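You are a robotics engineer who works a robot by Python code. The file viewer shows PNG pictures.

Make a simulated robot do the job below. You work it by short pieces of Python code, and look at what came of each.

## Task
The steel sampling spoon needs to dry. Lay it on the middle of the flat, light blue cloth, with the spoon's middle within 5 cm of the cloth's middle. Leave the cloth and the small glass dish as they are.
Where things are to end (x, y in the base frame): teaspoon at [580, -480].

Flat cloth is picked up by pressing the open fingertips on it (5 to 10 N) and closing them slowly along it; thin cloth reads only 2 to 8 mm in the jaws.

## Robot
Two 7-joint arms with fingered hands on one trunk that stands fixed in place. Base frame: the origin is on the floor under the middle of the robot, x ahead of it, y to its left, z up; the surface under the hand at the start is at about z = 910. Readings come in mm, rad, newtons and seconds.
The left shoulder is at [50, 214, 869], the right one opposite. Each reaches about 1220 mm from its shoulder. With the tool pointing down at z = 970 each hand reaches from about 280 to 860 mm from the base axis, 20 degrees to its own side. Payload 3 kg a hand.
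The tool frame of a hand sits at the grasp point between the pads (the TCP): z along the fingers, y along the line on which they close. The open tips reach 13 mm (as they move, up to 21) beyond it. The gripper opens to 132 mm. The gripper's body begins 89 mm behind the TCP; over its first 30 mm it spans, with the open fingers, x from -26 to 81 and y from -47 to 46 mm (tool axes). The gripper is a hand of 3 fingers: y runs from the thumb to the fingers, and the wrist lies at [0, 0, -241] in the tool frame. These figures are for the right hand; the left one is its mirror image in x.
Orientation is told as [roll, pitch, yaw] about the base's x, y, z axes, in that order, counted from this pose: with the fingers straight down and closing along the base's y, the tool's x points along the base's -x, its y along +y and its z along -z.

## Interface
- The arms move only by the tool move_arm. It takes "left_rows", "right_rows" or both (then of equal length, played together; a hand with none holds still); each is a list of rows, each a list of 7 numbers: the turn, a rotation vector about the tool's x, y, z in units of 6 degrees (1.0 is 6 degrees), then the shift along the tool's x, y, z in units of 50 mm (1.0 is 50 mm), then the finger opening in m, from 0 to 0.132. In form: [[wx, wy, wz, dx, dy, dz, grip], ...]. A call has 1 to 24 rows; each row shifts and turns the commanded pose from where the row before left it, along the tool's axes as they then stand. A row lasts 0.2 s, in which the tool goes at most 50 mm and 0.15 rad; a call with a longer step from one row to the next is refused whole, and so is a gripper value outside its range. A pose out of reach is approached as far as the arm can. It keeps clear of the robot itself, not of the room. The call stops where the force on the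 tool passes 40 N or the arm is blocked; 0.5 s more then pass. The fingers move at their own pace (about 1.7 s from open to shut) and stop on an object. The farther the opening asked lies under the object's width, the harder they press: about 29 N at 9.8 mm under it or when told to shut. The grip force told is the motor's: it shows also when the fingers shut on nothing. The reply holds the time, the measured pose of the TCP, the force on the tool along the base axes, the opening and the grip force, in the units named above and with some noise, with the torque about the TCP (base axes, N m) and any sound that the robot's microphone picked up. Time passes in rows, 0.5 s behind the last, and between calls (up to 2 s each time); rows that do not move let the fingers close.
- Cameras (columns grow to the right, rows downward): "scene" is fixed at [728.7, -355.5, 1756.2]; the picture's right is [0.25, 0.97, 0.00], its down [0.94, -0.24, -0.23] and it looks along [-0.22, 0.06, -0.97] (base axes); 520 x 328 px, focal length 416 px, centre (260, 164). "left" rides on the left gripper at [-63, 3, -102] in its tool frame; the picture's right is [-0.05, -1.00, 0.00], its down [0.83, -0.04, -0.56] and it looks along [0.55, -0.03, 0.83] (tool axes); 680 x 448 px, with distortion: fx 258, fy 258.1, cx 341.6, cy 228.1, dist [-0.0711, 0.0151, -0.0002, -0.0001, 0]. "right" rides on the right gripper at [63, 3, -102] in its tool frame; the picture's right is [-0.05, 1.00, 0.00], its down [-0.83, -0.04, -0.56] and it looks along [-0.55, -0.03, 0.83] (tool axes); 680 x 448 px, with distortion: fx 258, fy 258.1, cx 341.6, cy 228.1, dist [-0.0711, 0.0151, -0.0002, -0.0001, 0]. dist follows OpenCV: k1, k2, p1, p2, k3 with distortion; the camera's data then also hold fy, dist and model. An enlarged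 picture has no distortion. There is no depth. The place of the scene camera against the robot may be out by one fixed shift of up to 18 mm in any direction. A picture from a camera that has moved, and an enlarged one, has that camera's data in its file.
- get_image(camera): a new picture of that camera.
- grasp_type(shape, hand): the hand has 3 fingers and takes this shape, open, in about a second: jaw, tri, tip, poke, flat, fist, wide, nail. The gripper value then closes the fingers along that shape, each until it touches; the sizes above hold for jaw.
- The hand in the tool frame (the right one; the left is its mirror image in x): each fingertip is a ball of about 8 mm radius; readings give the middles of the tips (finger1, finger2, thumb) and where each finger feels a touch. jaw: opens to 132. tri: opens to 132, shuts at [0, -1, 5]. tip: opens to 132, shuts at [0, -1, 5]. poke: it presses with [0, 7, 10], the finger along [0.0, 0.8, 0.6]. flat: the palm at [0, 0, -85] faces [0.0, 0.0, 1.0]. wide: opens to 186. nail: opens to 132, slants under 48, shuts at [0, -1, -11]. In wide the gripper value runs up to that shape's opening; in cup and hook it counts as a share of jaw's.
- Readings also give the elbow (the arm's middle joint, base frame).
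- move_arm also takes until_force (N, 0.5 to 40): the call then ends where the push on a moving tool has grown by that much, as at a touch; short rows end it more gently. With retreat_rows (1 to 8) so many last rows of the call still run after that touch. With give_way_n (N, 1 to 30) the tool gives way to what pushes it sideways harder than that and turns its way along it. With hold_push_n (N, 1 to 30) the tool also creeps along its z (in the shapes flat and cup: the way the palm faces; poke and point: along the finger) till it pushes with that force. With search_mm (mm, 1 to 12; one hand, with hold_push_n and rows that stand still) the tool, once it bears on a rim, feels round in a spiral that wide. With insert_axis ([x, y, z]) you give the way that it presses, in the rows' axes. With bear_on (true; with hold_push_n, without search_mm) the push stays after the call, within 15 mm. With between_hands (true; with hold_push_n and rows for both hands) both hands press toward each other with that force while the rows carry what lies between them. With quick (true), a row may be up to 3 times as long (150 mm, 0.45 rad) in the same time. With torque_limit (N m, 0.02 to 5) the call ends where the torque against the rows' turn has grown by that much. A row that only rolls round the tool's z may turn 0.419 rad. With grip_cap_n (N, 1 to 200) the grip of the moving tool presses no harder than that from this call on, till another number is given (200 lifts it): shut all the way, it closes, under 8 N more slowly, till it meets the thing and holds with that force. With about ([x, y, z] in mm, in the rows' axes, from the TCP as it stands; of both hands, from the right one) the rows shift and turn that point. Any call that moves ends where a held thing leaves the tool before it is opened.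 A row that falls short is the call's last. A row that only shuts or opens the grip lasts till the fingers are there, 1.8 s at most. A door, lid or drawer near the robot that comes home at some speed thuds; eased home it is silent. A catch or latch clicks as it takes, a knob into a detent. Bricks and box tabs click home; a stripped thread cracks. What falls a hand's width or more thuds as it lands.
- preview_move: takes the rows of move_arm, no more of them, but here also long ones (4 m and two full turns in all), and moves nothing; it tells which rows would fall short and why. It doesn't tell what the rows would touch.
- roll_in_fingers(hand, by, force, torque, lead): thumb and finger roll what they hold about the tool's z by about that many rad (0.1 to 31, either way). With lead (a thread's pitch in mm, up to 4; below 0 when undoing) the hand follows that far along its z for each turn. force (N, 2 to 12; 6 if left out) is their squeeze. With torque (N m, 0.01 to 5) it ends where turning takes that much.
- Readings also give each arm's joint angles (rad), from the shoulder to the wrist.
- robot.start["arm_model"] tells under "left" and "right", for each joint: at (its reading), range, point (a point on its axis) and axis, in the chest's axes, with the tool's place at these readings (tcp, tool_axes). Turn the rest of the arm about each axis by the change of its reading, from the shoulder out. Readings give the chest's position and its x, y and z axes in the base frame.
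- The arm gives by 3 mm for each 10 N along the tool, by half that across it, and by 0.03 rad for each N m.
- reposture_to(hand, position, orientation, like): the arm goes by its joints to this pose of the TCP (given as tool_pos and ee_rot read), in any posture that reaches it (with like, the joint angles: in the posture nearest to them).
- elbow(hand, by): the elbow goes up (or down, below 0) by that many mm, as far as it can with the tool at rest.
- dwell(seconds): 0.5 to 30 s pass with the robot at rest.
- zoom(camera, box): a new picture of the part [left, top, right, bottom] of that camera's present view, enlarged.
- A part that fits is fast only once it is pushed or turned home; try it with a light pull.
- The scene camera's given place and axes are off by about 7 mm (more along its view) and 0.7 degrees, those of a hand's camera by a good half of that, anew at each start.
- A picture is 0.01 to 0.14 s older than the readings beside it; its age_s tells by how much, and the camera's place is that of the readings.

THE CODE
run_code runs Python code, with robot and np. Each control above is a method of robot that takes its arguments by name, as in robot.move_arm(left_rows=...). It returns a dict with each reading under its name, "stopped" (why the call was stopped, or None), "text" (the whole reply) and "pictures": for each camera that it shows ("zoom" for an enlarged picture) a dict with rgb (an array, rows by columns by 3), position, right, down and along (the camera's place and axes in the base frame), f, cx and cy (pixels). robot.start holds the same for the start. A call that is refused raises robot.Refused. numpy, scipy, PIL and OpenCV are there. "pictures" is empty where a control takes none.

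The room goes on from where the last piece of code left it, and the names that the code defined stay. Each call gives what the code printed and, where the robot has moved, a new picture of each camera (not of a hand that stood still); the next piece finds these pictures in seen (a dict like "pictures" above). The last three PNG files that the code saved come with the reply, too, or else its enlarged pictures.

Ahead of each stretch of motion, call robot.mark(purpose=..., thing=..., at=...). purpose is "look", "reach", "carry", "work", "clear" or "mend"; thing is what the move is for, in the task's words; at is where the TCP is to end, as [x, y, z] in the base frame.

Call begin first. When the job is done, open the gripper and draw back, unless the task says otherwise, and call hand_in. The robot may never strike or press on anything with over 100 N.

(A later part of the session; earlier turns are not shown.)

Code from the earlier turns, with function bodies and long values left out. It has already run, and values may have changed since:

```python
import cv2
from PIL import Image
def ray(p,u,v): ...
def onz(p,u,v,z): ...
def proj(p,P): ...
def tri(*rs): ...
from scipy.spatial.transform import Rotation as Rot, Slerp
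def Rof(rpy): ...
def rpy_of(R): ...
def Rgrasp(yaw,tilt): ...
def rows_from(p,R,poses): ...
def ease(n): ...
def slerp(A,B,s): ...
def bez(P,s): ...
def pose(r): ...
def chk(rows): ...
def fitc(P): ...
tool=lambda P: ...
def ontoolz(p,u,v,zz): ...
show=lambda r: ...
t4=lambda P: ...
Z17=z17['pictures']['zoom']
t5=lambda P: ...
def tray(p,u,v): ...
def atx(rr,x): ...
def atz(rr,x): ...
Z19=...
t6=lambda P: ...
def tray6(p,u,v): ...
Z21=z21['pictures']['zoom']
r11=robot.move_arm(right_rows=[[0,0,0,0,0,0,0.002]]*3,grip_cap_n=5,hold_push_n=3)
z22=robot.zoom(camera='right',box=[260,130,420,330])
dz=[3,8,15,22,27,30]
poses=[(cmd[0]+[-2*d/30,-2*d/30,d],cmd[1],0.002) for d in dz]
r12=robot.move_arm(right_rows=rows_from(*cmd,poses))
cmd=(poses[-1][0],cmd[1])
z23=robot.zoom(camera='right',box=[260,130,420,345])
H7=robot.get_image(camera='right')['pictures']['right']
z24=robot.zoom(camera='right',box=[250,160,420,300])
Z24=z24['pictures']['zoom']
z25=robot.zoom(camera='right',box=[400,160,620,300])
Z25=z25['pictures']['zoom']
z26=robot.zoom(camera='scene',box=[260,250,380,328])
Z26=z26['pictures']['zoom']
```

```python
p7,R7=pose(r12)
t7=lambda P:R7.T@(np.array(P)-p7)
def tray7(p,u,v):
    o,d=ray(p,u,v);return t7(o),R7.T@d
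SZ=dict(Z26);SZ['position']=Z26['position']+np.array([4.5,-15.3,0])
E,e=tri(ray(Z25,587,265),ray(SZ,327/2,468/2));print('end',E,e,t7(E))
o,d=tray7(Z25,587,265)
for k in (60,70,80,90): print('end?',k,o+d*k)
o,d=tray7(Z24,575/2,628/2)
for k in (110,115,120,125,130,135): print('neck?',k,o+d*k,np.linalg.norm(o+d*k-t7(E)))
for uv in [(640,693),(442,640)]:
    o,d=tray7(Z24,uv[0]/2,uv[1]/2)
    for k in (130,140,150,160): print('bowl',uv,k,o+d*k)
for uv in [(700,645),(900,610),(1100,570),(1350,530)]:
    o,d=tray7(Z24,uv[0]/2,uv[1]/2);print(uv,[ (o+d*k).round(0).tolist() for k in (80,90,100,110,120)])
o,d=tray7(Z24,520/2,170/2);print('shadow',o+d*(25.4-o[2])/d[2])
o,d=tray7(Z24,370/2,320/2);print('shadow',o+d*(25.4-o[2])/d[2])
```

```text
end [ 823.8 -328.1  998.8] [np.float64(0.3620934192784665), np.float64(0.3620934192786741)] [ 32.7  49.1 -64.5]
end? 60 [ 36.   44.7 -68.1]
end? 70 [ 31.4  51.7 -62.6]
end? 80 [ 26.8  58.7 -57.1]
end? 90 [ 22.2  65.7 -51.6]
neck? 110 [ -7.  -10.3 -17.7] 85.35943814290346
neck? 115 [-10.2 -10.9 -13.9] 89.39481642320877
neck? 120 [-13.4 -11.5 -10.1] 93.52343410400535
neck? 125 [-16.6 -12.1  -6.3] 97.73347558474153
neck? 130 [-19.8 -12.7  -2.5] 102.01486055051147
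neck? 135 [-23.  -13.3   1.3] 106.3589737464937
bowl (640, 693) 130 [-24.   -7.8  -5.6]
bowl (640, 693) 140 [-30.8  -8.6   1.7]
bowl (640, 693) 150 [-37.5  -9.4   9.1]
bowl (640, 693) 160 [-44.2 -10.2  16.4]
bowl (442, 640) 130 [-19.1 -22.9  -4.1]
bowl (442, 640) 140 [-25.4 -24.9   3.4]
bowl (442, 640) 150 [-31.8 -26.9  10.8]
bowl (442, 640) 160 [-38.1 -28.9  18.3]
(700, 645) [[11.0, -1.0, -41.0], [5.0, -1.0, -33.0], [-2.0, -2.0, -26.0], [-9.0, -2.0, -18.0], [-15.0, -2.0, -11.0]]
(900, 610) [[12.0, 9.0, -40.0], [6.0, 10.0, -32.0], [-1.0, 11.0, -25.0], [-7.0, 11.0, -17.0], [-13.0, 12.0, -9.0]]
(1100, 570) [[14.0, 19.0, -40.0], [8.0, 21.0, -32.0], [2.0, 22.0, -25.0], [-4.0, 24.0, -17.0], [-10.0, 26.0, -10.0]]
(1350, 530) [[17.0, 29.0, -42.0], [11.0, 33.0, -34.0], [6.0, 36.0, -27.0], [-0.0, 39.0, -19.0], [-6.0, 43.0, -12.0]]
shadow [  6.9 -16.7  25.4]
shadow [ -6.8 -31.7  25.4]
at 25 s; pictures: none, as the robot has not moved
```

```python
q=cmd[0]+[-10,-10,10]
robot.mark(purpose='carry',thing='steel sampling spoon',at=[float(a) for a in q])
poses=[(bez([cmd[0],cmd[0]+[0,0,9],q],s),cmd[1],0.002) for s in ease(7)]
r13=robot.move_arm(right_rows=rows_from(*cmd,poses));show(r13)
cmd=(q,cmd[1])
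z27=robot.zoom(camera='right',box=[250,160,420,300]);Z27=z27['pictures']['zoom']
z28=robot.zoom(camera='right',box=[400,160,620,300]);Z28=z28['pictures']['zoom']
```

```text
{'stopped': None, 'clock': 26.4, 'right_tool_pos': [770.8, -297.3, 946.1], 'right_ee_rot': [-0.001, 0.001, -2.907], 'right_force': [0.3, -0.7, 0.4], 'right_ft_torque': [0.05, -0.01, 0.0], 'right_opening': 0.0, 'right_grip_force': 4.7, 'right_shape': 'nail', 'right_fingertips': [[12.5, 3.9, -12.1], [-12.1, 4.5, -11.9], [0.6, -6.0, -13.8]], 'right_joint angles': [-0.178, 0.34, 0.19, 0.101, -0.195, 0.56, 1.166], 'right_elbow': [526.7, -255.6, 1267.8], "right joints allow a turn about the tool's z of": [1.92, -4.189]}
at 26 s; pictures: scene, right, 058_zoom.png, 059_zoom.png
```

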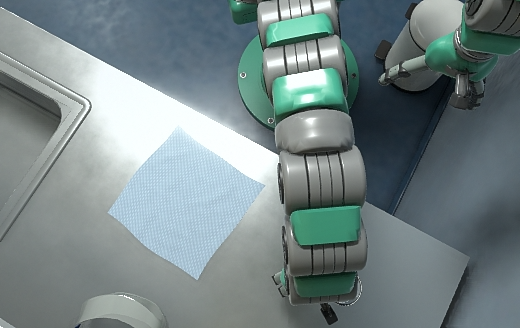

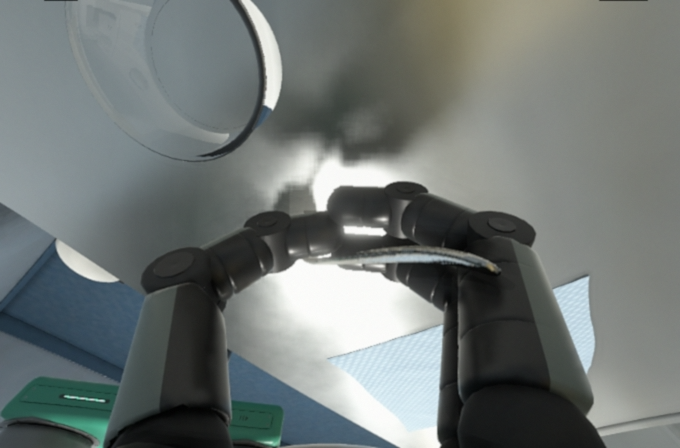

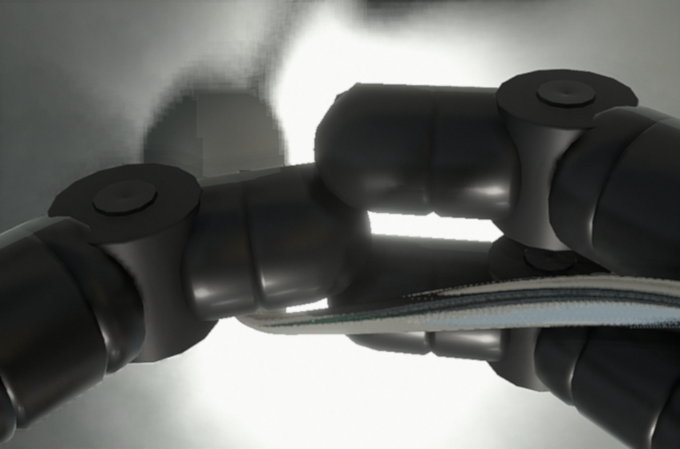

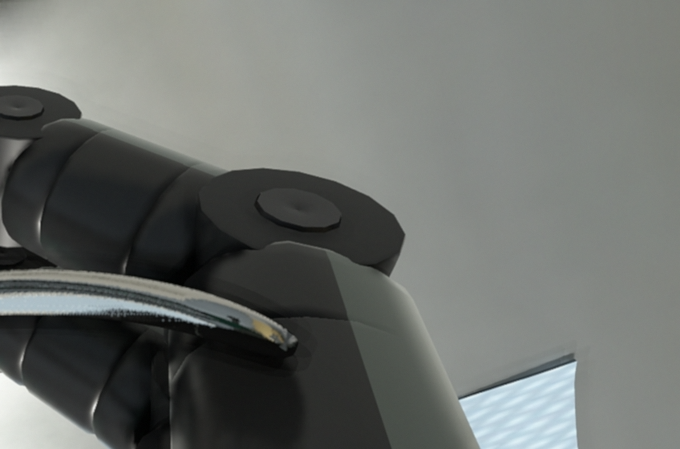

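```python
q=cmd[0]+[0,0,-35]
robot.mark(purpose='mend',thing='steel sampling spoon',at=[float(a) for a in q])
poses=[(cmd[0]+(q-cmd[0])*s,cmd[1],0.002) for s in ease(8)]+[(q,cmd[1],g) for g in (0.007,0.012,0.017,0.02)]
r14=robot.move_arm(right_rows=rows_from(*cmd,poses));show(r14);print(r14['text'].splitlines()[-1])
cmd=(q,cmd[1]) if r14['stopped'] is None else pose(r14)
z29=robot.zoom(camera='right',box=[200,90,520,330]);Z29=z29['pictures']['zoom']
```

```text
{'stopped': None, 'clock': 30.0, 'right_tool_pos': [771.1, -297.2, 910.9], 'right_ee_rot': [-0.001, -0.001, -2.907], 'right_force': [-0.7, 0.0, -0.4], 'right_mean force': [0.07, -0.18, 0.0], 'right_ft_torque': [0.0, 0.04, 0.01], 'right_opening': 18.5, 'right_grip_force': 0.0, 'right_shape': 'nail', 'right_fingertips': [[11.9, 18.2, -10.3], [-12.1, 17.9, -10.9], [0.2, -19.5, -12.8]], 'right_joint angles': [-0.18, 0.344, 0.197, 0.124, -0.197, 0.527, 1.171], 'right_elbow': [530.7, -257.2, 1254.5], "right joints allow a turn about the tool's z of": [1.92, -4.189]}
chest axes: [[1.0, 0.0, 0.0], [0.0, 1.0, 0.0], [0.0, 0.0, 1.0]]
at 30 s; pictures: scene, right, 062_zoom.png
```

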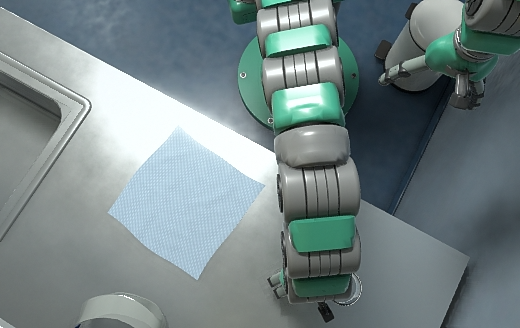

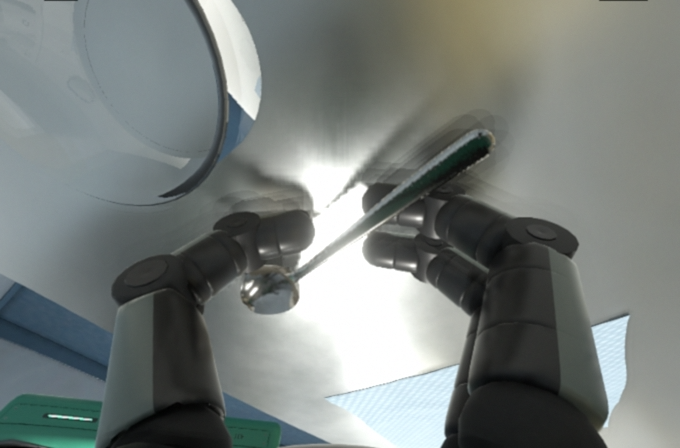

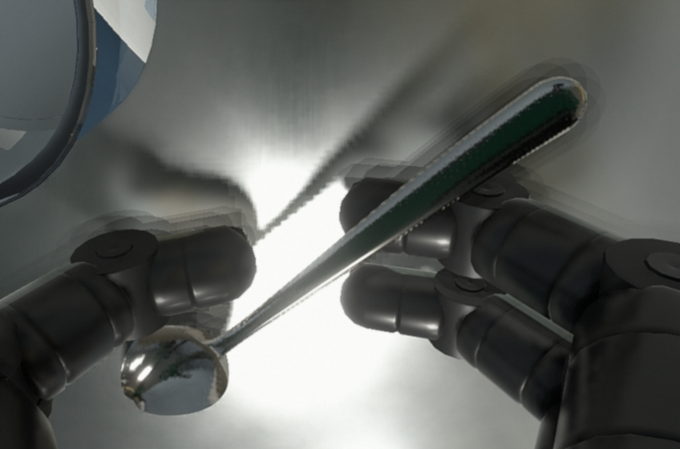

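```python
q=cmd[0]+[0,0,15]
robot.mark(purpose='mend',thing='steel sampling spoon',at=[float(a) for a in q])
poses=[(cmd[0]+[0,0,d],cmd[1],g) for d,g in [(4,0.02),(9,0.028),(13,0.036),(15,0.045),(15,0.055),(15,0.065)]]
r15=robot.move_arm(right_rows=rows_from(*cmd,poses));show(r15);print(r15['text'].splitlines()[-1])
cmd=(q,cmd[1]) if r15['stopped'] is None else pose(r15)
z30=robot.zoom(camera='right',box=[200,90,520,330]);Z30=z30['pictures']['zoom']
```

```text
{'stopped': None, 'clock': 32.3, 'right_tool_pos': [770.7, -297.2, 925.0], 'right_ee_rot': [-0.002, -0.001, -2.907], 'right_force': [0.6, 0.5, 0.5], 'right_mean force': [0.13, 0.06, -0.32], 'right_ft_torque': [-0.01, -0.01, -0.04], 'right_opening': 64.4, 'right_grip_force': 0.2, 'right_shape': 'nail', 'right_fingertips': [[12.2, 39.4, 0.7], [-12.2, 40.9, -0.1], [-0.1, -40.6, -1.4]], 'right_joint angles': [-0.176, 0.342, 0.194, 0.115, -0.197, 0.541, 1.169], 'right_elbow': [529.6, -259.6, 1260.3], "right joints allow a turn about the tool's z of": [1.92, -4.189]}
chest axes: [[1.0, 0.0, 0.0], [0.0, 1.0, 0.0], [0.0, 0.0, 1.0]]
at 32 s; pictures: scene, right, 065_zoom.png
```

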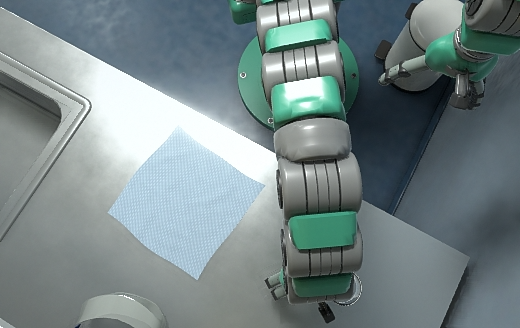

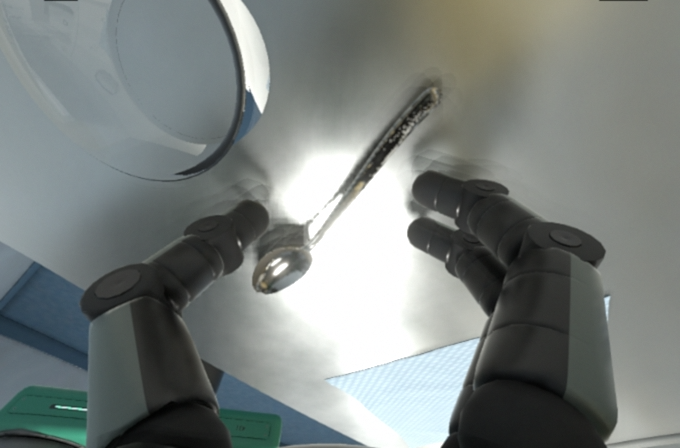

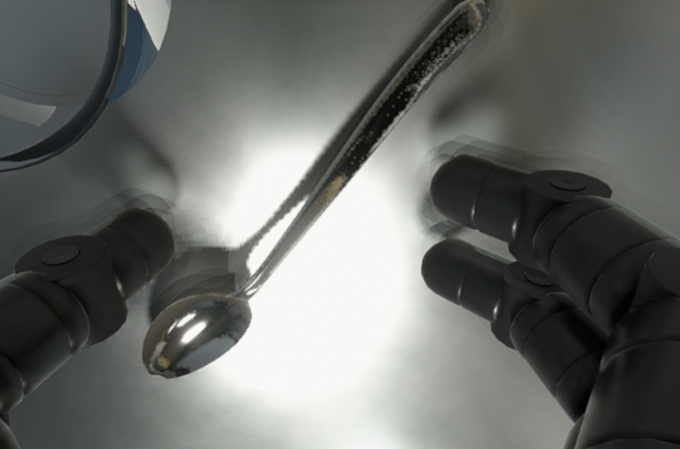

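```python
H8=seen['right'];p8,R8=pose(r15)
t8=lambda P:R8.T@(np.array(P)-p8)
z31=robot.zoom(camera='right',box=[290,70,460,260]);Z31=z31['pictures']['zoom']
z32=robot.zoom(camera='right',box=[240,195,360,305]);Z32=z32['pictures']['zoom']
Image.fromarray(Z31['rgb']).resize((1360,896),Image.BICUBIC).save('a.png')
Image.fromarray(Z32['rgb']).resize((1360,896),Image.BICUBIC).save('b.png')
g=cv2.GaussianBlur(H8['rgb'].mean(2).astype(np.float32),(0,0),2);m=(g>248);m[:120]=0;m[360:]=0
ys,xs=np.nonzero(m);print(xs.mean(),ys.mean(),xs.min(),xs.max(),ys.min(),ys.max())
print(ray(H8,xs.mean(),ys.mean())[1].round(3).tolist())
```

```text
354.0485796848591 263.7617905239627 281 416 153 359
[-0.644, -0.167, -0.746]
at 32 s; pictures: a.png, b.png
```

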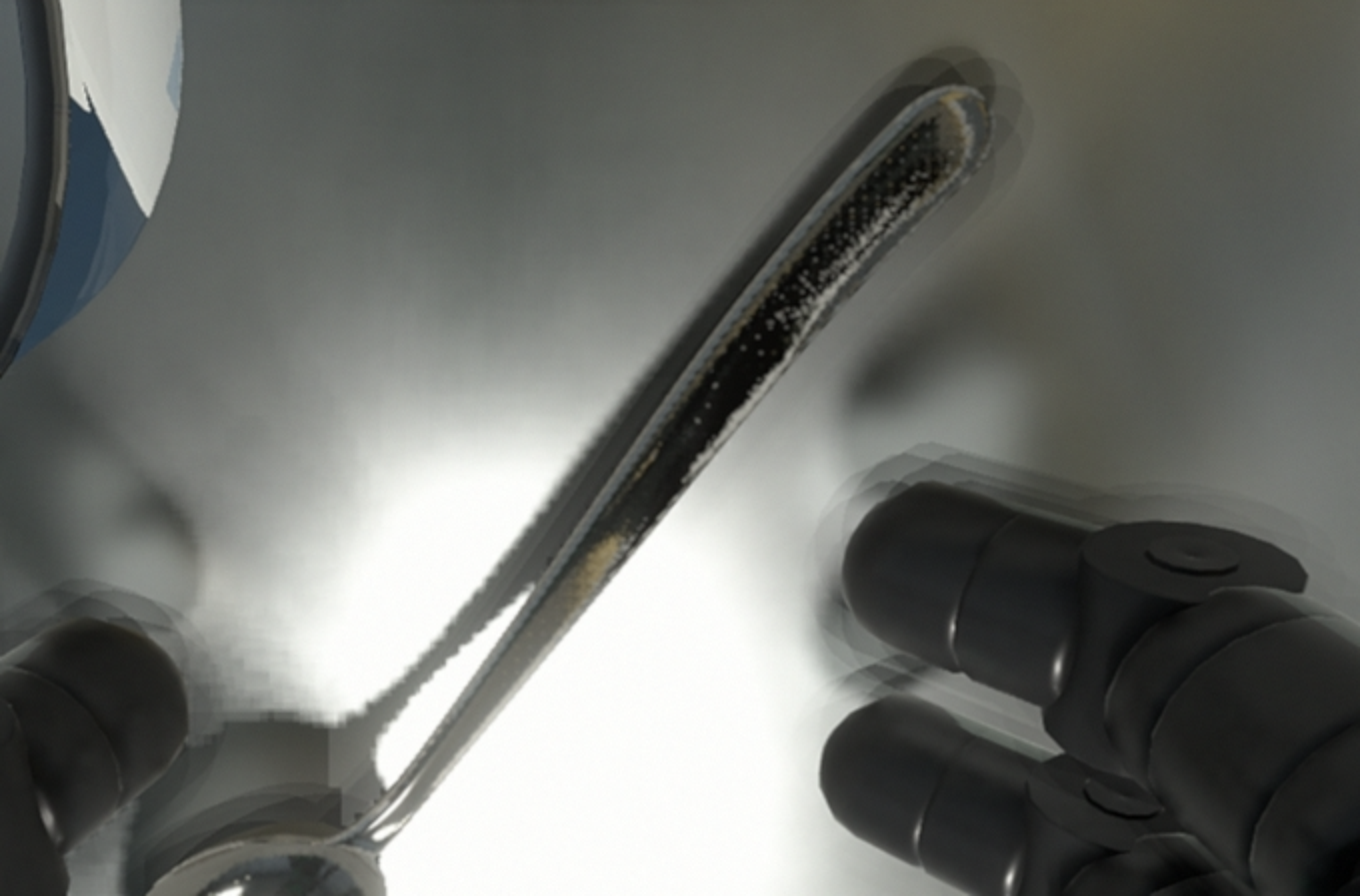

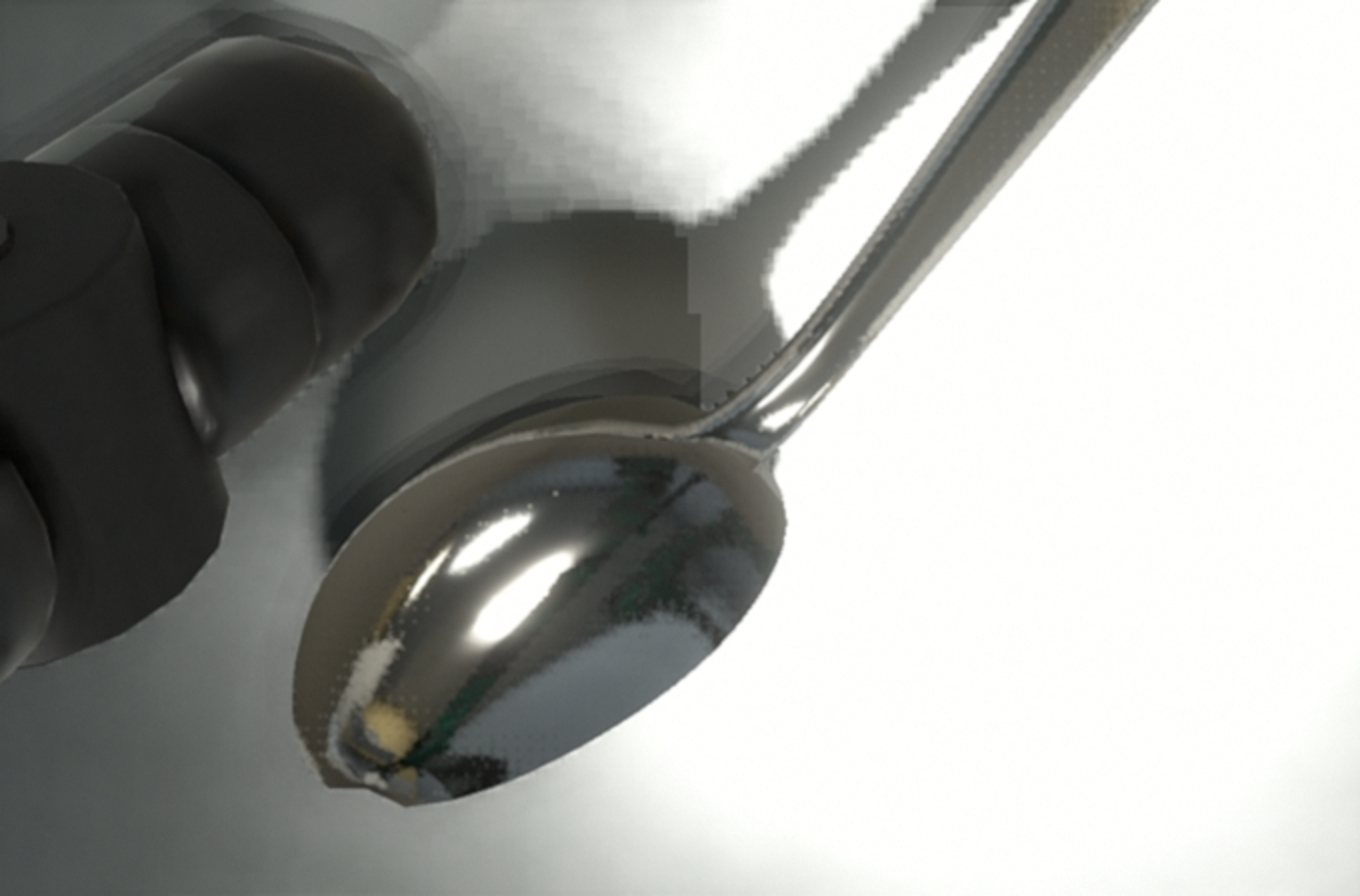

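```python
Ld=np.array([0.644,0.167,-0.746]) # light's travel direction
TZ=909.0
sh=np.array([onz(Z31,a/2,b/2,TZ) for a,b in [(350,712),(420,655),(490,578),(560,485),(630,390),(700,303),(780,208),(860,115),(900,72)]])
edgeL=[(375,805),(420,750),(480,670),(540,582),(600,495),(660,410),(720,325),(790,237),(860,155),(910,105)]
edgeR=[(400,830),(470,742),(550,640),(630,550),(700,468),(780,378),(850,295),(920,218),(975,160)]
def sdist(P):
    best=None
    for a,b in zip(sh[:-1],sh[1:]):
        t=np.clip((P-a)@(b-a)/((b-a)@(b-a)),0,1);d=np.linalg.norm(P-a-t*(b-a))
        if best is None or d<best:best=d
    return best
End=onz(Z31,975/2,95/2,911.5);Neck=onz(Z32,735/2,445/2,919);Tip=onz(Z32,365/2,795/2,917)
ax=(End-Tip)[:2];Ln=np.linalg.norm(ax);ax/=Ln;nx=np.array([-ax[1],ax[0]])
print(Tip,Neck,End,Ln,np.arctan2(ax[1],ax[0]).round(3))
sv=lambda P:(round(float((P-Tip)[:2]@ax),1),round(float((P-Tip)[:2]@nx),1))
hs=[]
for a,b in edgeL:
    H=np.arange(0,16,0.1);d=[]
    for h in H:
        P=onz(Z31,a/2,b/2,TZ+h);d.append(sdist(P+Ld*(h/0.746)))
    h=H[np.argmin(d)];P=onz(Z31,a/2,b/2,TZ+h);hs.append((sv(P)[0],h));print('L',sv(P),round(h,1),round(min(d),2))
hs=np.array(hs)
for a,b in edgeR:
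    P=onz(Z31,a/2,b/2,TZ+4)
    for _ in range(3):P=onz(Z31,a/2,b/2,TZ+np.interp(sv(P)[0],hs[:,0],hs[:,1]))
    print('R',sv(P))
print('dish',sv(np.array([820.5,-229.5,0])),'tcp',sv(p8))
```

```text
[ 702.1 -259.9  917. ] [ 743.5 -284.5  919. ] [ 830.3 -328.2  911.5] 145.26853306547795 -0.49
L (54.8, -0.2) 10.0 0.05
L (63.2, -0.3) 8.3 0.02
L (75.0, 0.2) 6.8 0.01
L (86.9, 1.3) 5.6 0.03
L (98.0, 2.4) 4.9 0.04
L (108.1, 3.4) 4.3 0.01
L (117.6, 4.1) 3.3 0.03
L (127.2, 4.4) 2.9 0.03
L (135.9, 4.4) 2.7 0.03
L (141.2, 3.9) 2.7 0.4
R (53.6, -4.5)
R (67.3, -4.3)
R (82.3, -3.7)
R (95.4, -3.9)
R (106.3, -3.7)
R (117.6, -4.0)
R (127.1, -3.7)
R (135.7, -3.8)
R (141.9, -3.9)
dish (90.2, 82.4) tcp (78.1, -0.7)
at 32 s; pictures: none, as the robot has not moved
```

```python
from scipy.interpolate import CubicSpline
def Ryaw(a,roll=0.0): # tool x along the base direction a, z down
    return Rgrasp(a+np.pi,0.0)@Rot.from_rotvec([roll,0,0]).as_matrix()
a0=np.arctan2(cmd[1][1,0],cmd[1][0,0]);print(a0,cmd[0],p8)
off=cmd[0]-p8
ytool=lambda a:np.array([np.sin(a),-np.cos(a)])
th0=p8[:2]-40.6*ytool(a0)
way=[(*th0,925.0,a0,0),(768.5,-273,920.5,0.14,-0.04),(769.5,-286,920,0.02,-0.044),(757.5,-302.5,920,-0.30,-0.044),(775,-305,923,-0.62,-0.02),(801,-307,925,-0.92,0)]
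way=np.array(way,float);tt=np.array([0,3,5,9,12,16.])
from scipy.interpolate import PchipInterpolator
cs_=PchipInterpolator(tt,way)
DC=np.array([820.5,-229.5])
poses=[]
for t in range(1,17):
    w=cs_(t);P=np.r_[w[:2]+40.6*ytool(w[3]),w[2]];poses.append((P+off,Ryaw(w[3],w[4]),0.065))
    xt=np.array([np.cos(w[3]),np.sin(w[3])])
    cl=min(np.linalg.norm(w[:2]-k*ytool(w[3])+sx*xt-DC)-34 for k in (0,10,20,30,38) for sx in (-12,0,12))
    print(t,P,round(w[3],2),sv(np.r_[w[:2],0]),round(cl,1))
rows=rows_from(*cmd,poses);print(chk(rows))
print(robot.preview_move(right_rows=rows)['text'])
```

```text
0.23259265358979342 [ 771.  -297.5  926.2] [ 770.7 -297.2  925. ]
1 [ 773.1 -302.   922.9] 0.21 (56.2, 27.2) 15.6
2 [ 774.3 -307.4  921.3] 0.18 (60.9, 23.9) 13.4
3 [ 774.2 -313.2  920.5] 0.14 (64.7, 19.6) 11.6
4 [ 772.7 -320.1  920.1] 0.09 (68.5, 14.1) 10.1
5 [ 770.3 -326.6  920. ] 0.02 (71.7, 8.6) 9.8
6 [ 765.6 -331.8  920. ] -0.05 (72.5, 3.1) 12.0
7 [ 758.3 -336.4  920. ] -0.13 (71.2, -3.2) 16.5
8 [ 750.9 -339.8  920. ] -0.21 (69.5, -8.6) 20.9
9 [ 745.5 -341.3  920. ] -0.3 (68.9, -11.6) 23.0
10 [ 744.7 -340.9  920.6] -0.4 (72.2, -11.1) 21.4
11 [ 747.6 -339.6  921.9] -0.52 (78.8, -8.4) 19.3
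12 [ 751.4 -338.   923. ] -0.62 (85.5, -5.6) 16.2
13 [ 754.9 -336.5  923.7] -0.71 (91.3, -3.2) 12.0
14 [ 758.9 -334.9  924.2] -0.79 (97.2, -0.7) 9.8
15 [ 763.5 -333.2  924.7] -0.86 (103.3, 2.0) 9.5
16 [ 768.7 -331.6  925. ] -0.92 (109.4, 4.9) 11.1
(np.float64(0.114334738338078), np.float64(8.603376418424782))
every row is in reach
right fingertips at the last pose, as now bent (base frame): [[745.0, -366.0, 924.0], [730.0, -346.0, 925.0], [802.0, -307.0, 926.0]]
at 32 s; pictures: scene
```

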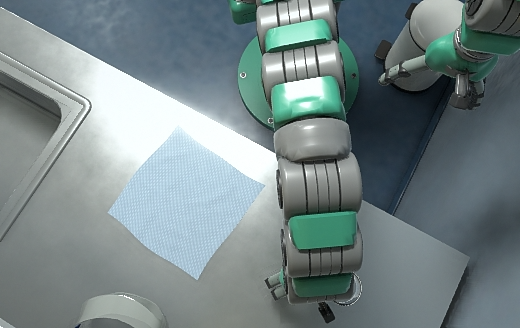

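```python
way[2,:2]=(771.5,-287.5);way[3,:2]=(761,-306);way[4,:2]=(777,-308);way[5,:2]=(801,-308)
cs_=PchipInterpolator(tt,way)
poses=[];cls=[]
for t in range(1,17):
    w=cs_(t);P=np.r_[w[:2]+40.6*ytool(w[3]),w[2]];poses.append((P+off,Ryaw(w[3],w[4]),0.065))
    xt=np.array([np.cos(w[3]),np.sin(w[3])])
    cls.append(min(np.linalg.norm(w[:2]-k*ytool(w[3])+sx*xt-DC)-34 for k in (0,10,20,30,38) for sx in (-12,0,12)))
print(min(cls))
robot.mark(purpose='mend',thing='steel sampling spoon',at=[float(a) for a in poses[-1][0]])
r16=robot.move_arm(right_rows=rows_from(*cmd,poses));show(r16)
cmd=(poses[-1][0],poses[-1][1]) if r16['stopped'] is None else pose(r16)
z33=robot.zoom(camera='right',box=[200,90,520,350]);Z33=z33['pictures']['zoom']
```

```text
8.623393265936478
{'stopped': None, 'clock': 35.9, 'right_tool_pos': [769.6, -333.2, 924.6], 'right_ee_rot': [0.007, -0.002, 2.224], 'right_force': [0.9, -1.1, -0.4], 'right_ft_torque': [0.0, -0.01, 0.0], 'right_opening': 65.4, 'right_grip_force': 0.2, 'right_shape': 'nail', 'right_fingertips': [[12.2, 39.4, 0.7], [-12.2, 40.9, -0.1], [-0.2, -41.0, 0.2]], 'right_joint angles': [-0.333, 0.37, 0.316, 0.049, -0.272, 0.585, 2.196], 'right_elbow': [531.5, -260.3, 1233.2], "right joints allow a turn about the tool's z of": [0.873, -5.585]}
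at 36 s; pictures: scene, right, 072_zoom.png
```

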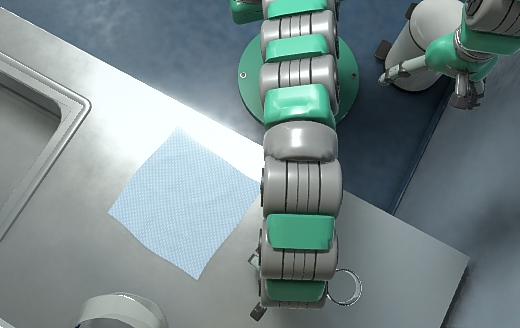

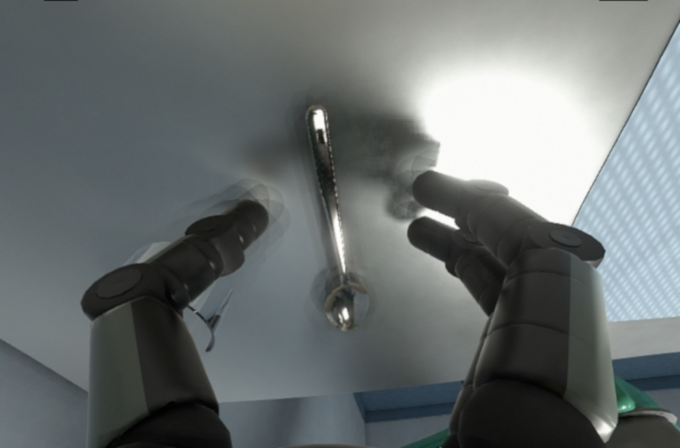

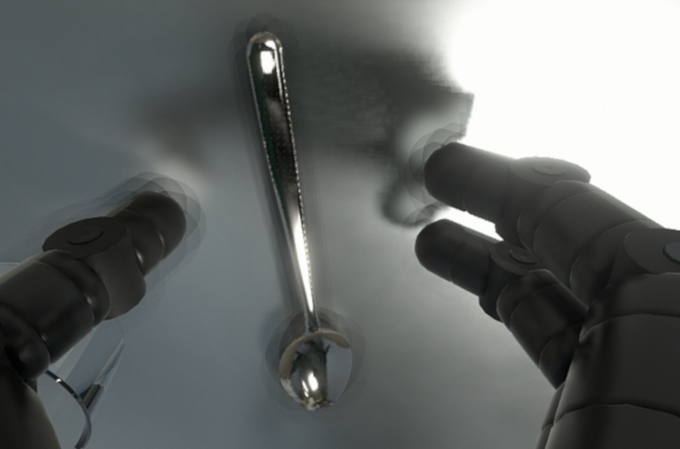

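```python
H9=seen['right'];p9,R9=pose(r16)
t9=lambda P:R9.T@(np.array(P)-p9)
End=onz(Z33,264,33,911.5);Neck=onz(Z33,312,331,918.5);Tip=onz(Z33,317,408,917)
print(Tip,Neck,End,t9(Tip),t9(Neck),t9(End),np.linalg.norm(End-Tip),np.linalg.norm(End-Neck))
mids=[]
for (a,b,v,h) in [(248,284,60,911.7),(256,291,110,912.3),(268,297,160,913.5),(283,303,210,914.5),(294,309,260,916),(304,314,305,918)]:
    A_=onz(Z33,a,v,h);B_=onz(Z33,b,v,h);mids.append((A_+B_)/2);print(t9(mids[-1]),round(np.linalg.norm(A_-B_),1),round(np.linalg.norm(End-mids[-1]),1))
mids=np.array(mids);c=mids.mean(0);d=np.linalg.svd(mids[:,:2]-c[:2])[2][0];d*=np.sign(d@(End-Tip)[:2]);aS=np.arctan2(d[1],d[0]);print(aS)
for back in (38,42,46):
    Gp=c[:2]+d*((End[:2]-c[:2])@d-back);xt=d
    print(back,Gp,t9([*Gp,914]),min(np.linalg.norm(Gp-k*ytool(aS)+sx*xt-DC)-34 for k in (30,40,50,60,72) for sx in (-12,0,12)))
z34=robot.zoom(camera='scene',box=[285,235,375,315]);print(fitc([onz(z34['pictures']['zoom'],*a,944) for a in [(244,214),(391,214),(315,138),(320,291)]]))
```

```text
[ 711.4 -255.4  917. ] [ 740.3 -293.4  918.5] [ 805.  -366.   911.5] [-97.1  -1.1   7.8] [-49.4  -1.    6.2] [47.6 -8.3 12.9] 144.95800300961568 97.46983012538765
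[41.3 -8.4 12.8] 9.2 6.2
[28.7 -7.7 12.2] 9.4 18.9
[14.7 -6.4 11. ] 8.3 33.0
[-1.3 -4.5 10.1] 6.1 49.1
[-19.3  -3.    8.6] 4.9 67.2
[-37.3  -1.4   6.7] 3.4 85.3
-0.8260632808349494
38 [ 779.9 -337.4] [ 9.6 -5.7 10.5] 16.44611899147418
42 [ 777.2 -334.5] [ 5.6 -5.4 10.6] 13.352082748046328
46 [ 774.5 -331.5] [ 1.7 -5.  10.6] 10.403024219682173
(array([ 815.9, -215.3]), 33.6, 0.0)
at 36 s; pictures: 074_zoom.png
```

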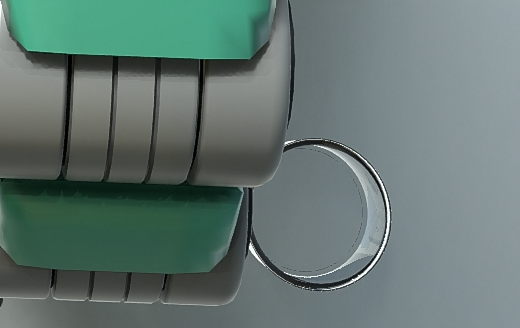

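```python
T=p9+R9@np.array([9.6,-5.0,0]);Rf=Ryaw(-0.82)
robot.mark(purpose='mend',thing='steel sampling spoon',at=[float(T[0]),float(T[1]),906.0])
q=cmd[0]+np.r_[(T-p9)[:2],-5]
gs=[0.05,0.035,0.022,0.018,0.018]
poses=[(np.r_[(cmd[0]+(q-cmd[0])*s)[:2],cmd[0][2]-5*s**3],slerp(cmd[1],Rf,s),g) for s,g in zip(ease(5),gs)]
r17=robot.move_arm(right_rows=rows_from(*cmd,poses));show(r17)
cmd=(q,Rf)
e=(T-np.array(r17['right_tool_pos']))[:2];print('err',e)
zs=[917,913,910,908,906.5,905,903.5,902]
poses=[(np.r_[q[:2]+0.7*e*min(1,(i+1)/2),zq],Rf,0.018) for i,zq in enumerate(zs)]
r18=robot.move_arm(right_rows=rows_from(*cmd,poses),until_force=3);show(r18)
z35=robot.zoom(camera='right',box=[250,100,430,290]);Z35=z35['pictures']['zoom']
```

```text
{'stopped': None, 'clock': 37.4, 'right_tool_pos': [778.1, -337.1, 919.7], 'right_ee_rot': [-0.002, -0.002, 2.323], 'right_force': [0.5, 0.1, 0.0], 'right_ft_torque': [-0.03, 0.01, 0.01], 'right_opening': 21.0, 'right_grip_force': 0.1, 'right_shape': 'nail', 'right_fingertips': [[12.4, 16.9, -10.8], [-11.9, 17.4, -11.2], [0.2, -19.4, -11.3]], 'right_joint angles': [-0.295, 0.384, 0.293, 0.037, -0.23, 0.592, 2.089], 'right_elbow': [539.5, -261.8, 1225.7], "right joints allow a turn about the tool's z of": [0.873, -5.411]}
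err [ 1.3 -0.7]
{'stopped': "stopped in row 6 (right hand): the force on the tool changed by as much as was asked; the commanded pose now lies on the row's line, as far along as the tool got", 'clock': 39.1, 'right_tool_pos': [779.9, -337.4, 907.2], 'right_ee_rot': [-0.002, -0.002, 2.323], 'right_force': [0.3, -0.2, 0.7], 'right_ft_torque': [0.01, 0.03, 0.04], 'right_opening': 17.9, 'right_grip_force': 0.0, 'right_shape': 'nail', 'right_fingertips': [[12.4, 16.9, -10.8], [-11.9, 17.4, -11.2], [0.6, -17.7, -11.6]], 'right_touch': [None, [-11.8, 17.1, -3.4], None], 'right_joint angles': [-0.297, 0.387, 0.298, 0.042, -0.227, 0.581, 2.089], 'right_elbow': [540.7, -267.3, 1219.7], "right joints allow a turn about the tool's z of": [0.873, -5.411]}
at 39 s; pictures: scene, right, 077_zoom.png
```

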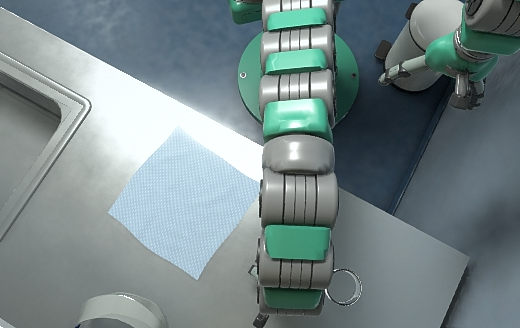

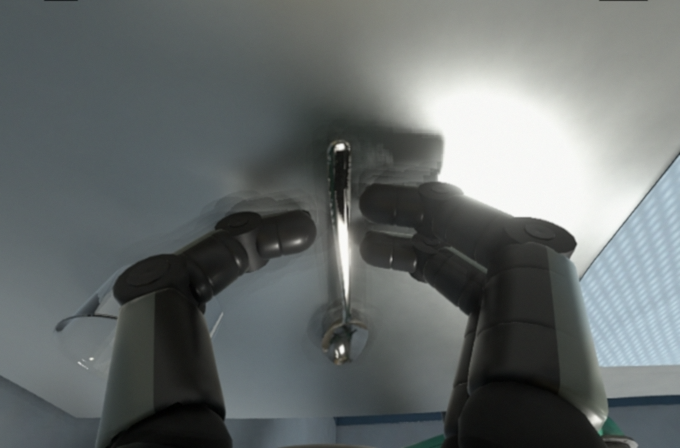

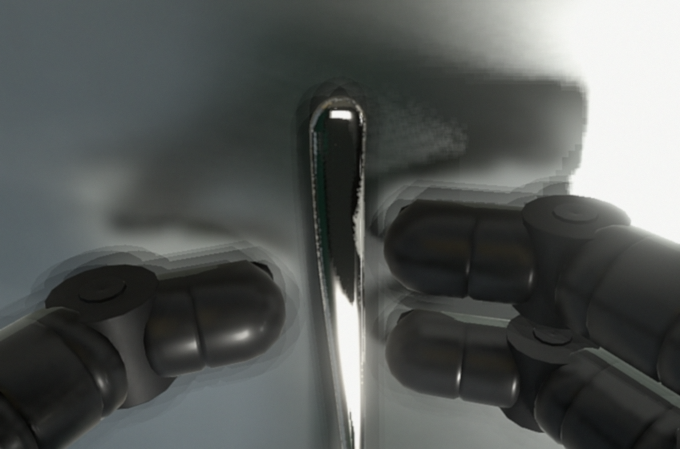

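```python
robot.mark(purpose='mend',thing='steel sampling spoon',at=[779.9,-337.4,906.0])
r19=robot.move_arm(right_rows=[[0,0,0,0,0,0,0.018]]*4+[[0,0,0,0,0,0,0.0]]*3,grip_cap_n=5,hold_push_n=3);show(r19)
z36=robot.zoom(camera='right',box=[250,120,430,375]);Z36=z36['pictures']['zoom']
z37=robot.zoom(camera='right',box=[290,170,390,280]);Z37=z37['pictures']['zoom']
```

```text
{'stopped': None, 'clock': 41.0, 'right_tool_pos': [779.7, -337.8, 906.9], 'right_ee_rot': [-0.002, -0.002, 2.323], 'right_force': [0.5, -0.7, 2.5], 'right_mean force': [0.08, -0.13, 2.69], 'right_ft_torque': [-0.04, 0.0, 0.0], 'right_opening': 4.0, 'right_grip_force': 4.7, 'right_shape': 'nail', 'right_fingertips': [[12.2, 8.5, -10.6], [-12.2, 9.2, -11.1], [1.2, -11.7, -11.9]], 'right_touch': [[12.1, 4.8, -5.0], [-10.9, 2.6, -10.5], [-1.7, -4.3, -7.8]], 'right_joint angles': [-0.298, 0.387, 0.298, 0.042, -0.229, 0.579, 2.089], 'right_elbow': [540.7, -267.3, 1219.7], "right joints allow a turn about the tool's z of": [0.873, -5.411]}
at 41 s; pictures: scene, right, 080_zoom.png, 081_zoom.png
```

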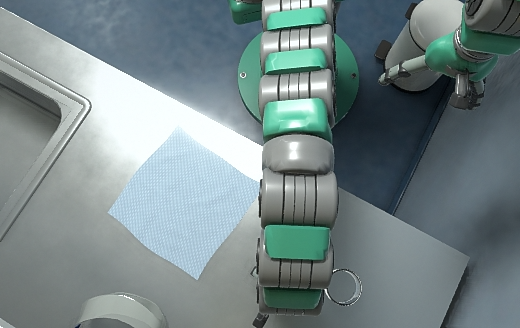

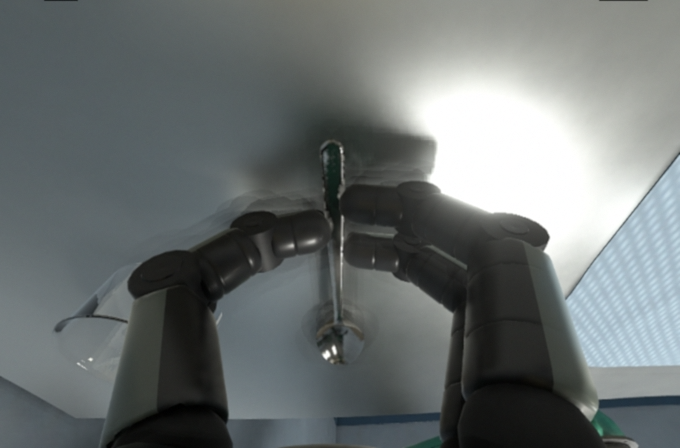

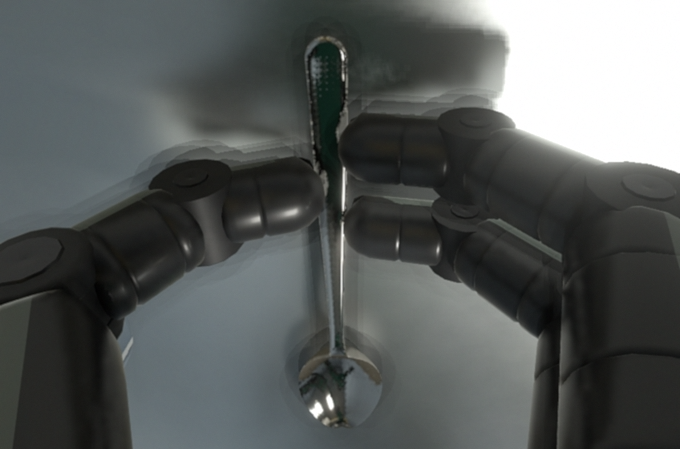

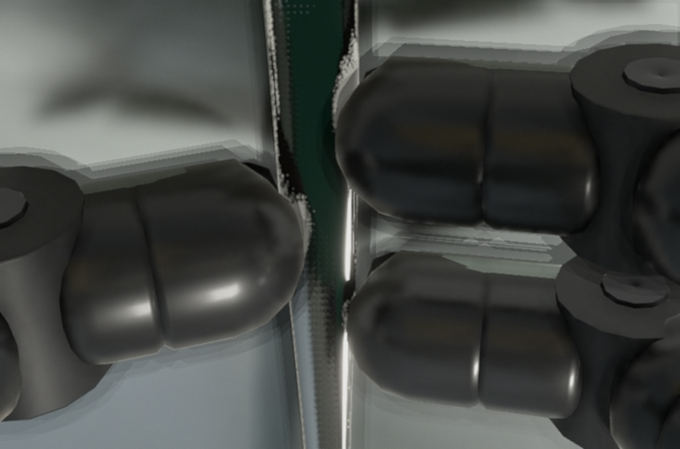

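```python
cmd=pose(r19)
robot.mark(purpose='carry',thing='steel sampling spoon',at=[779.7,-337.8,927.0])
poses=[(cmd[0]+[0,0,d],cmd[1],0.0) for d in (3,8,14,18,20)]
r20=robot.move_arm(right_rows=rows_from(*cmd,poses));show(r20)
cmd=(poses[-1][0],cmd[1]) if r20['stopped'] is None else pose(r20)
z38=robot.zoom(camera='right',box=[250,120,430,375]);Z38=z38['pictures']['zoom']
z39=robot.zoom(camera='right',box=[290,170,390,280]);Z39=z39['pictures']['zoom']
```

```text
{'stopped': None, 'clock': 42.5, 'right_tool_pos': [780.6, -338.1, 924.8], 'right_ee_rot': [-0.002, -0.002, 2.323], 'right_force': [-0.3, -0.4, -0.4], 'right_ft_torque': [-0.01, 0.01, 0.04], 'right_opening': 1.9, 'right_grip_force': 5.3, 'right_shape': 'nail', 'right_fingertips': [[12.7, 7.6, -10.6], [-11.5, 7.4, -10.9], [0.3, -10.7, -11.9]], 'right_touch': [[10.6, 1.4, -5.8], [-13.0, 1.9, -4.5], [0.7, -5.4, -4.0]], 'right_joint angles': [-0.223, 0.379, 0.25, 0.049, -0.206, 0.586, 2.114], 'right_elbow': [541.2, -269.4, 1232.4], "right joints allow a turn about the tool's z of": [0.873, -5.411]}
at 42 s; pictures: scene, right, 084_zoom.png, 085_zoom.png
```

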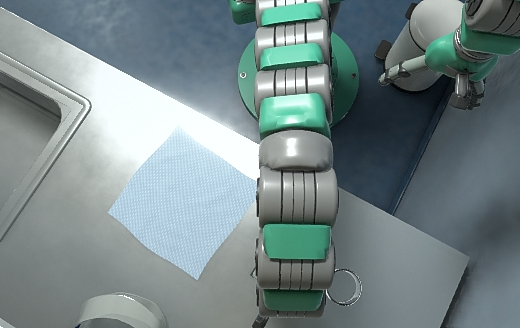

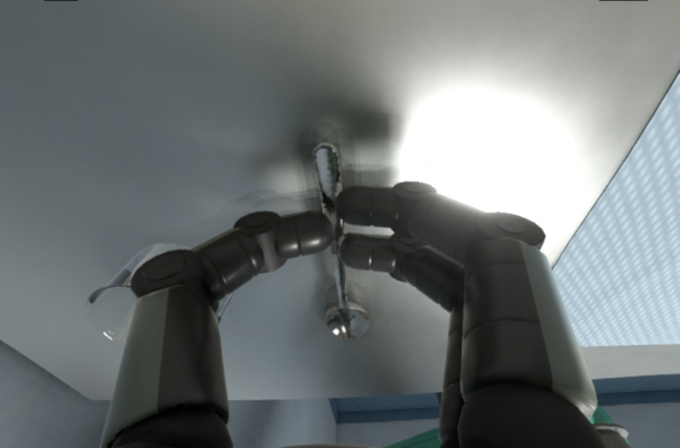

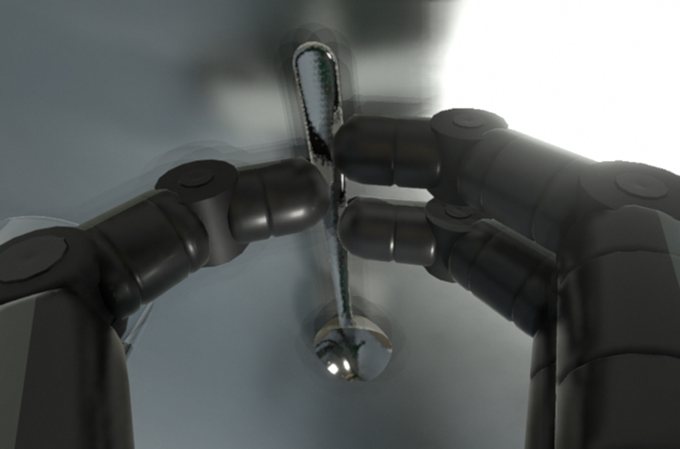

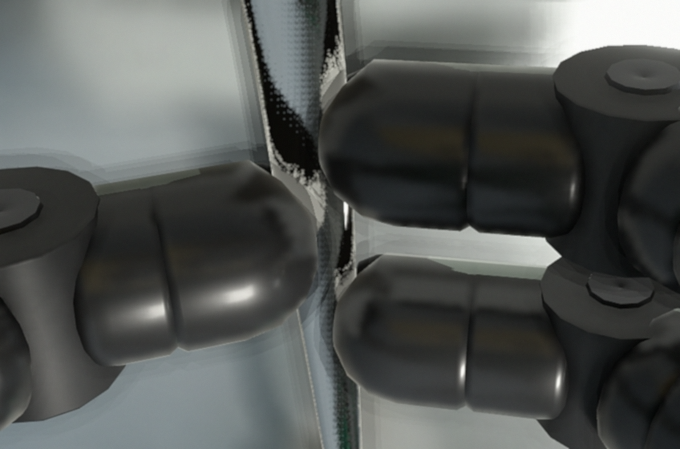

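```python
def spoon_in_tool(Z,uv_tip,uv_end,r):
    p,R=pose(r);out=[]
    o,d=ray(Z,*uv_tip);o=R.T@(o-p);d=R.T@d
    ks=np.linspace(120,260,1401);P=o+ks[:,None]*d;i=np.argmin(abs(np.linalg.norm(P-[0,0,-5],axis=1)-106));tip=P[i]
    return tip,p+R@tip
print(spoon_in_tool(Z36,(338,428),None,r19),spoon_in_tool(Z38,(350,381),None,r20))
robot.mark(purpose='carry',thing='steel sampling spoon',at=[777.0,-341.0,940.0])
poses=[(cmd[0]+[-3*(d/15)**2,-3*(d/15)**2,d],cmd[1],0.0) for d in (2,6,10,13.5,15)]
r21=robot.move_arm(right_rows=rows_from(*cmd,poses));show(r21)
cmd=(poses[-1][0],cmd[1]) if r21['stopped'] is None else pose(r21)
z40=robot.zoom(camera='right',box=[250,120,430,375]);Z40=z40['pictures']['zoom']
z41=robot.zoom(camera='right',box=[290,170,390,280]);Z41=z41['pictures']['zoom']
```

```text
(array([-105.6,   -6.5,  -10.5]), array([ 712.3, -256.2,  917.6])) (array([-105.3,   -2.9,    6.8]), array([ 710.7, -259.2,  918.2]))
{'stopped': None, 'clock': 43.8, 'right_tool_pos': [776.8, -341.4, 941.2], 'right_ee_rot': [-0.002, -0.002, 2.323], 'right_force': [0.0, -0.1, -0.6], 'right_ft_torque': [0.01, 0.02, 0.01], 'right_opening': 1.9, 'right_grip_force': 4.8, 'right_shape': 'nail', 'right_fingertips': [[12.7, 7.6, -10.6], [-11.5, 7.4, -10.9], [0.3, -10.7, -11.9]], 'right_touch': [[11.0, 1.6, -5.6], [-12.8, 2.8, -4.9], [-0.6, -4.7, -4.9]], 'right_joint angles': [-0.218, 0.375, 0.248, 0.04, -0.209, 0.6, 2.107], 'right_elbow': [537.0, -271.9, 1242.0], "right joints allow a turn about the tool's z of": [0.873, -5.411]}
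at 44 s; pictures: scene, right, 088_zoom.png, 089_zoom.png
```

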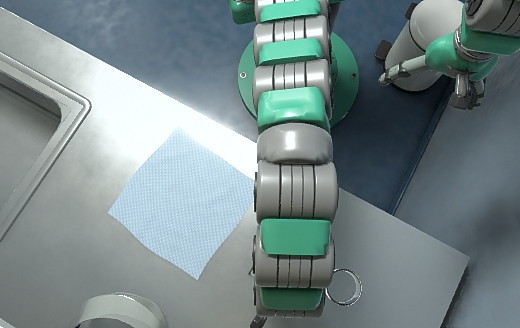

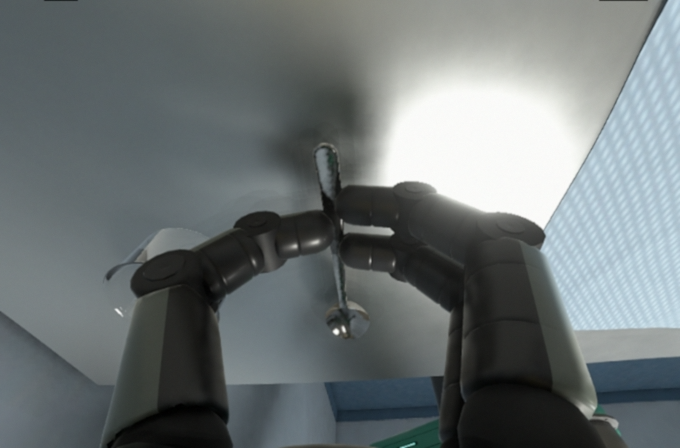

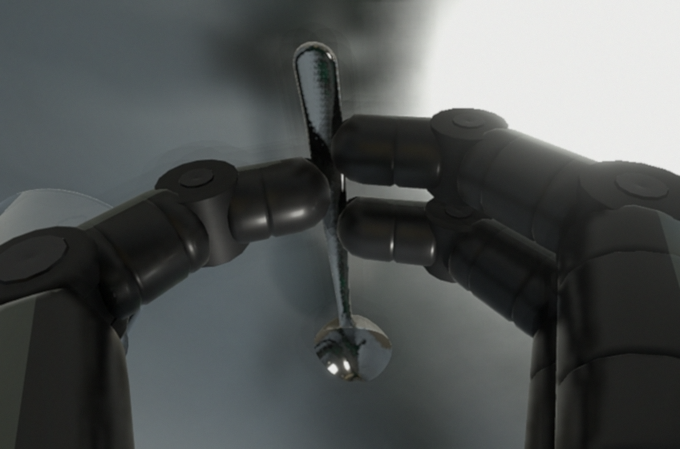

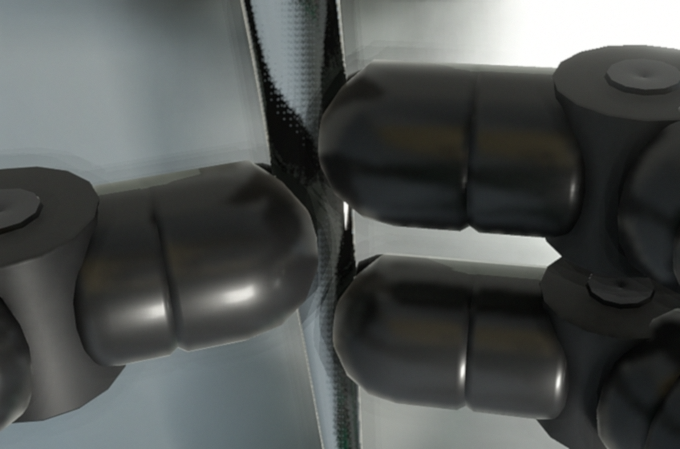

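```python
aP=-0.90
Rp=Ryaw(aP)@Rot.from_rotvec([0,np.radians(-4),0]).as_matrix()
print('bowl dir z (should rise):',(Rp@np.array([-105,0,7]))[2],(Ryaw(aP)@np.array([-105,0,7]))[2])
if (Rp@np.array([-105,0,7]))[2]<(Ryaw(aP)@np.array([-105,0,7]))[2]:
    Rp=Ryaw(aP)@Rot.from_rotvec([0,np.radians(4),0]).as_matrix()
mid=np.array([-34,-3,-2.])
q=np.r_[np.array([579,-481.])-(Rp@mid)[:2],932.];print(q)
ctrl=[cmd[0],cmd[0]+[-50,-50,28],q+[30,30,38],q]
poses=[(bez(ctrl,s),slerp(cmd[1],Rp,s),0.0) for s in ease(16)]
rows=rows_from(*cmd,poses);print(chk(rows))
pv=robot.preview_move(right_rows=rows+rows_from(q,Rp,[(q-[0,0,25],Rp,0.0)]))['text'];print(pv)
if 'every row is in reach' in pv:
    robot.mark(purpose='carry',thing='steel sampling spoon',at=[float(q[0]),float(q[1]),911.0])
    r22=robot.move_arm(right_rows=rows);show(r22)
    cmd=(q,Rp) if r22['stopped'] is None else pose(r22)
    z42=robot.zoom(camera='right',box=[250,120,430,375]);Z42=z42['pictures']['zoom']
```

```text
bowl dir z (should rise): 0.34148139131438693 -7.0
[ 597.6 -509.3  932. ]
(np.float64(0.010330371629562973), np.float64(27.96815276334266))
every row is in reach
right fingertips at the last pose, as now bent (base frame): [[600.0, -524.0, 916.0], [585.0, -505.0, 918.0], [607.0, -504.0, 918.0]]
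{'stopped': None, 'clock': 47.5, 'right_tool_pos': [597.1, -509.3, 928.4], 'right_ee_rot': [0.007, -0.066, 2.242], 'right_force': [-0.8, -0.8, 0.4], 'right_ft_torque': [0.02, -0.01, 0.01], 'right_opening': 1.9, 'right_grip_force': 4.7, 'right_shape': 'nail', 'right_fingertips': [[12.7, 7.6, -10.6], [-11.5, 7.4, -10.9], [-0.2, -10.3, -12.1]], 'right_touch': [[11.0, 2.3, -5.9], [-12.5, 1.9, -5.1], [1.6, -5.0, -4.9]], 'right_joint angles': [0.009, 0.227, 0.365, 0.232, -0.529, 0.492, 2.042], 'right_elbow': [394.7, -426.8, 1305.6], "right joints allow a turn about the tool's z of": [0.873, -4.887]}
at 47 s; pictures: scene, right, 093_zoom.png
```

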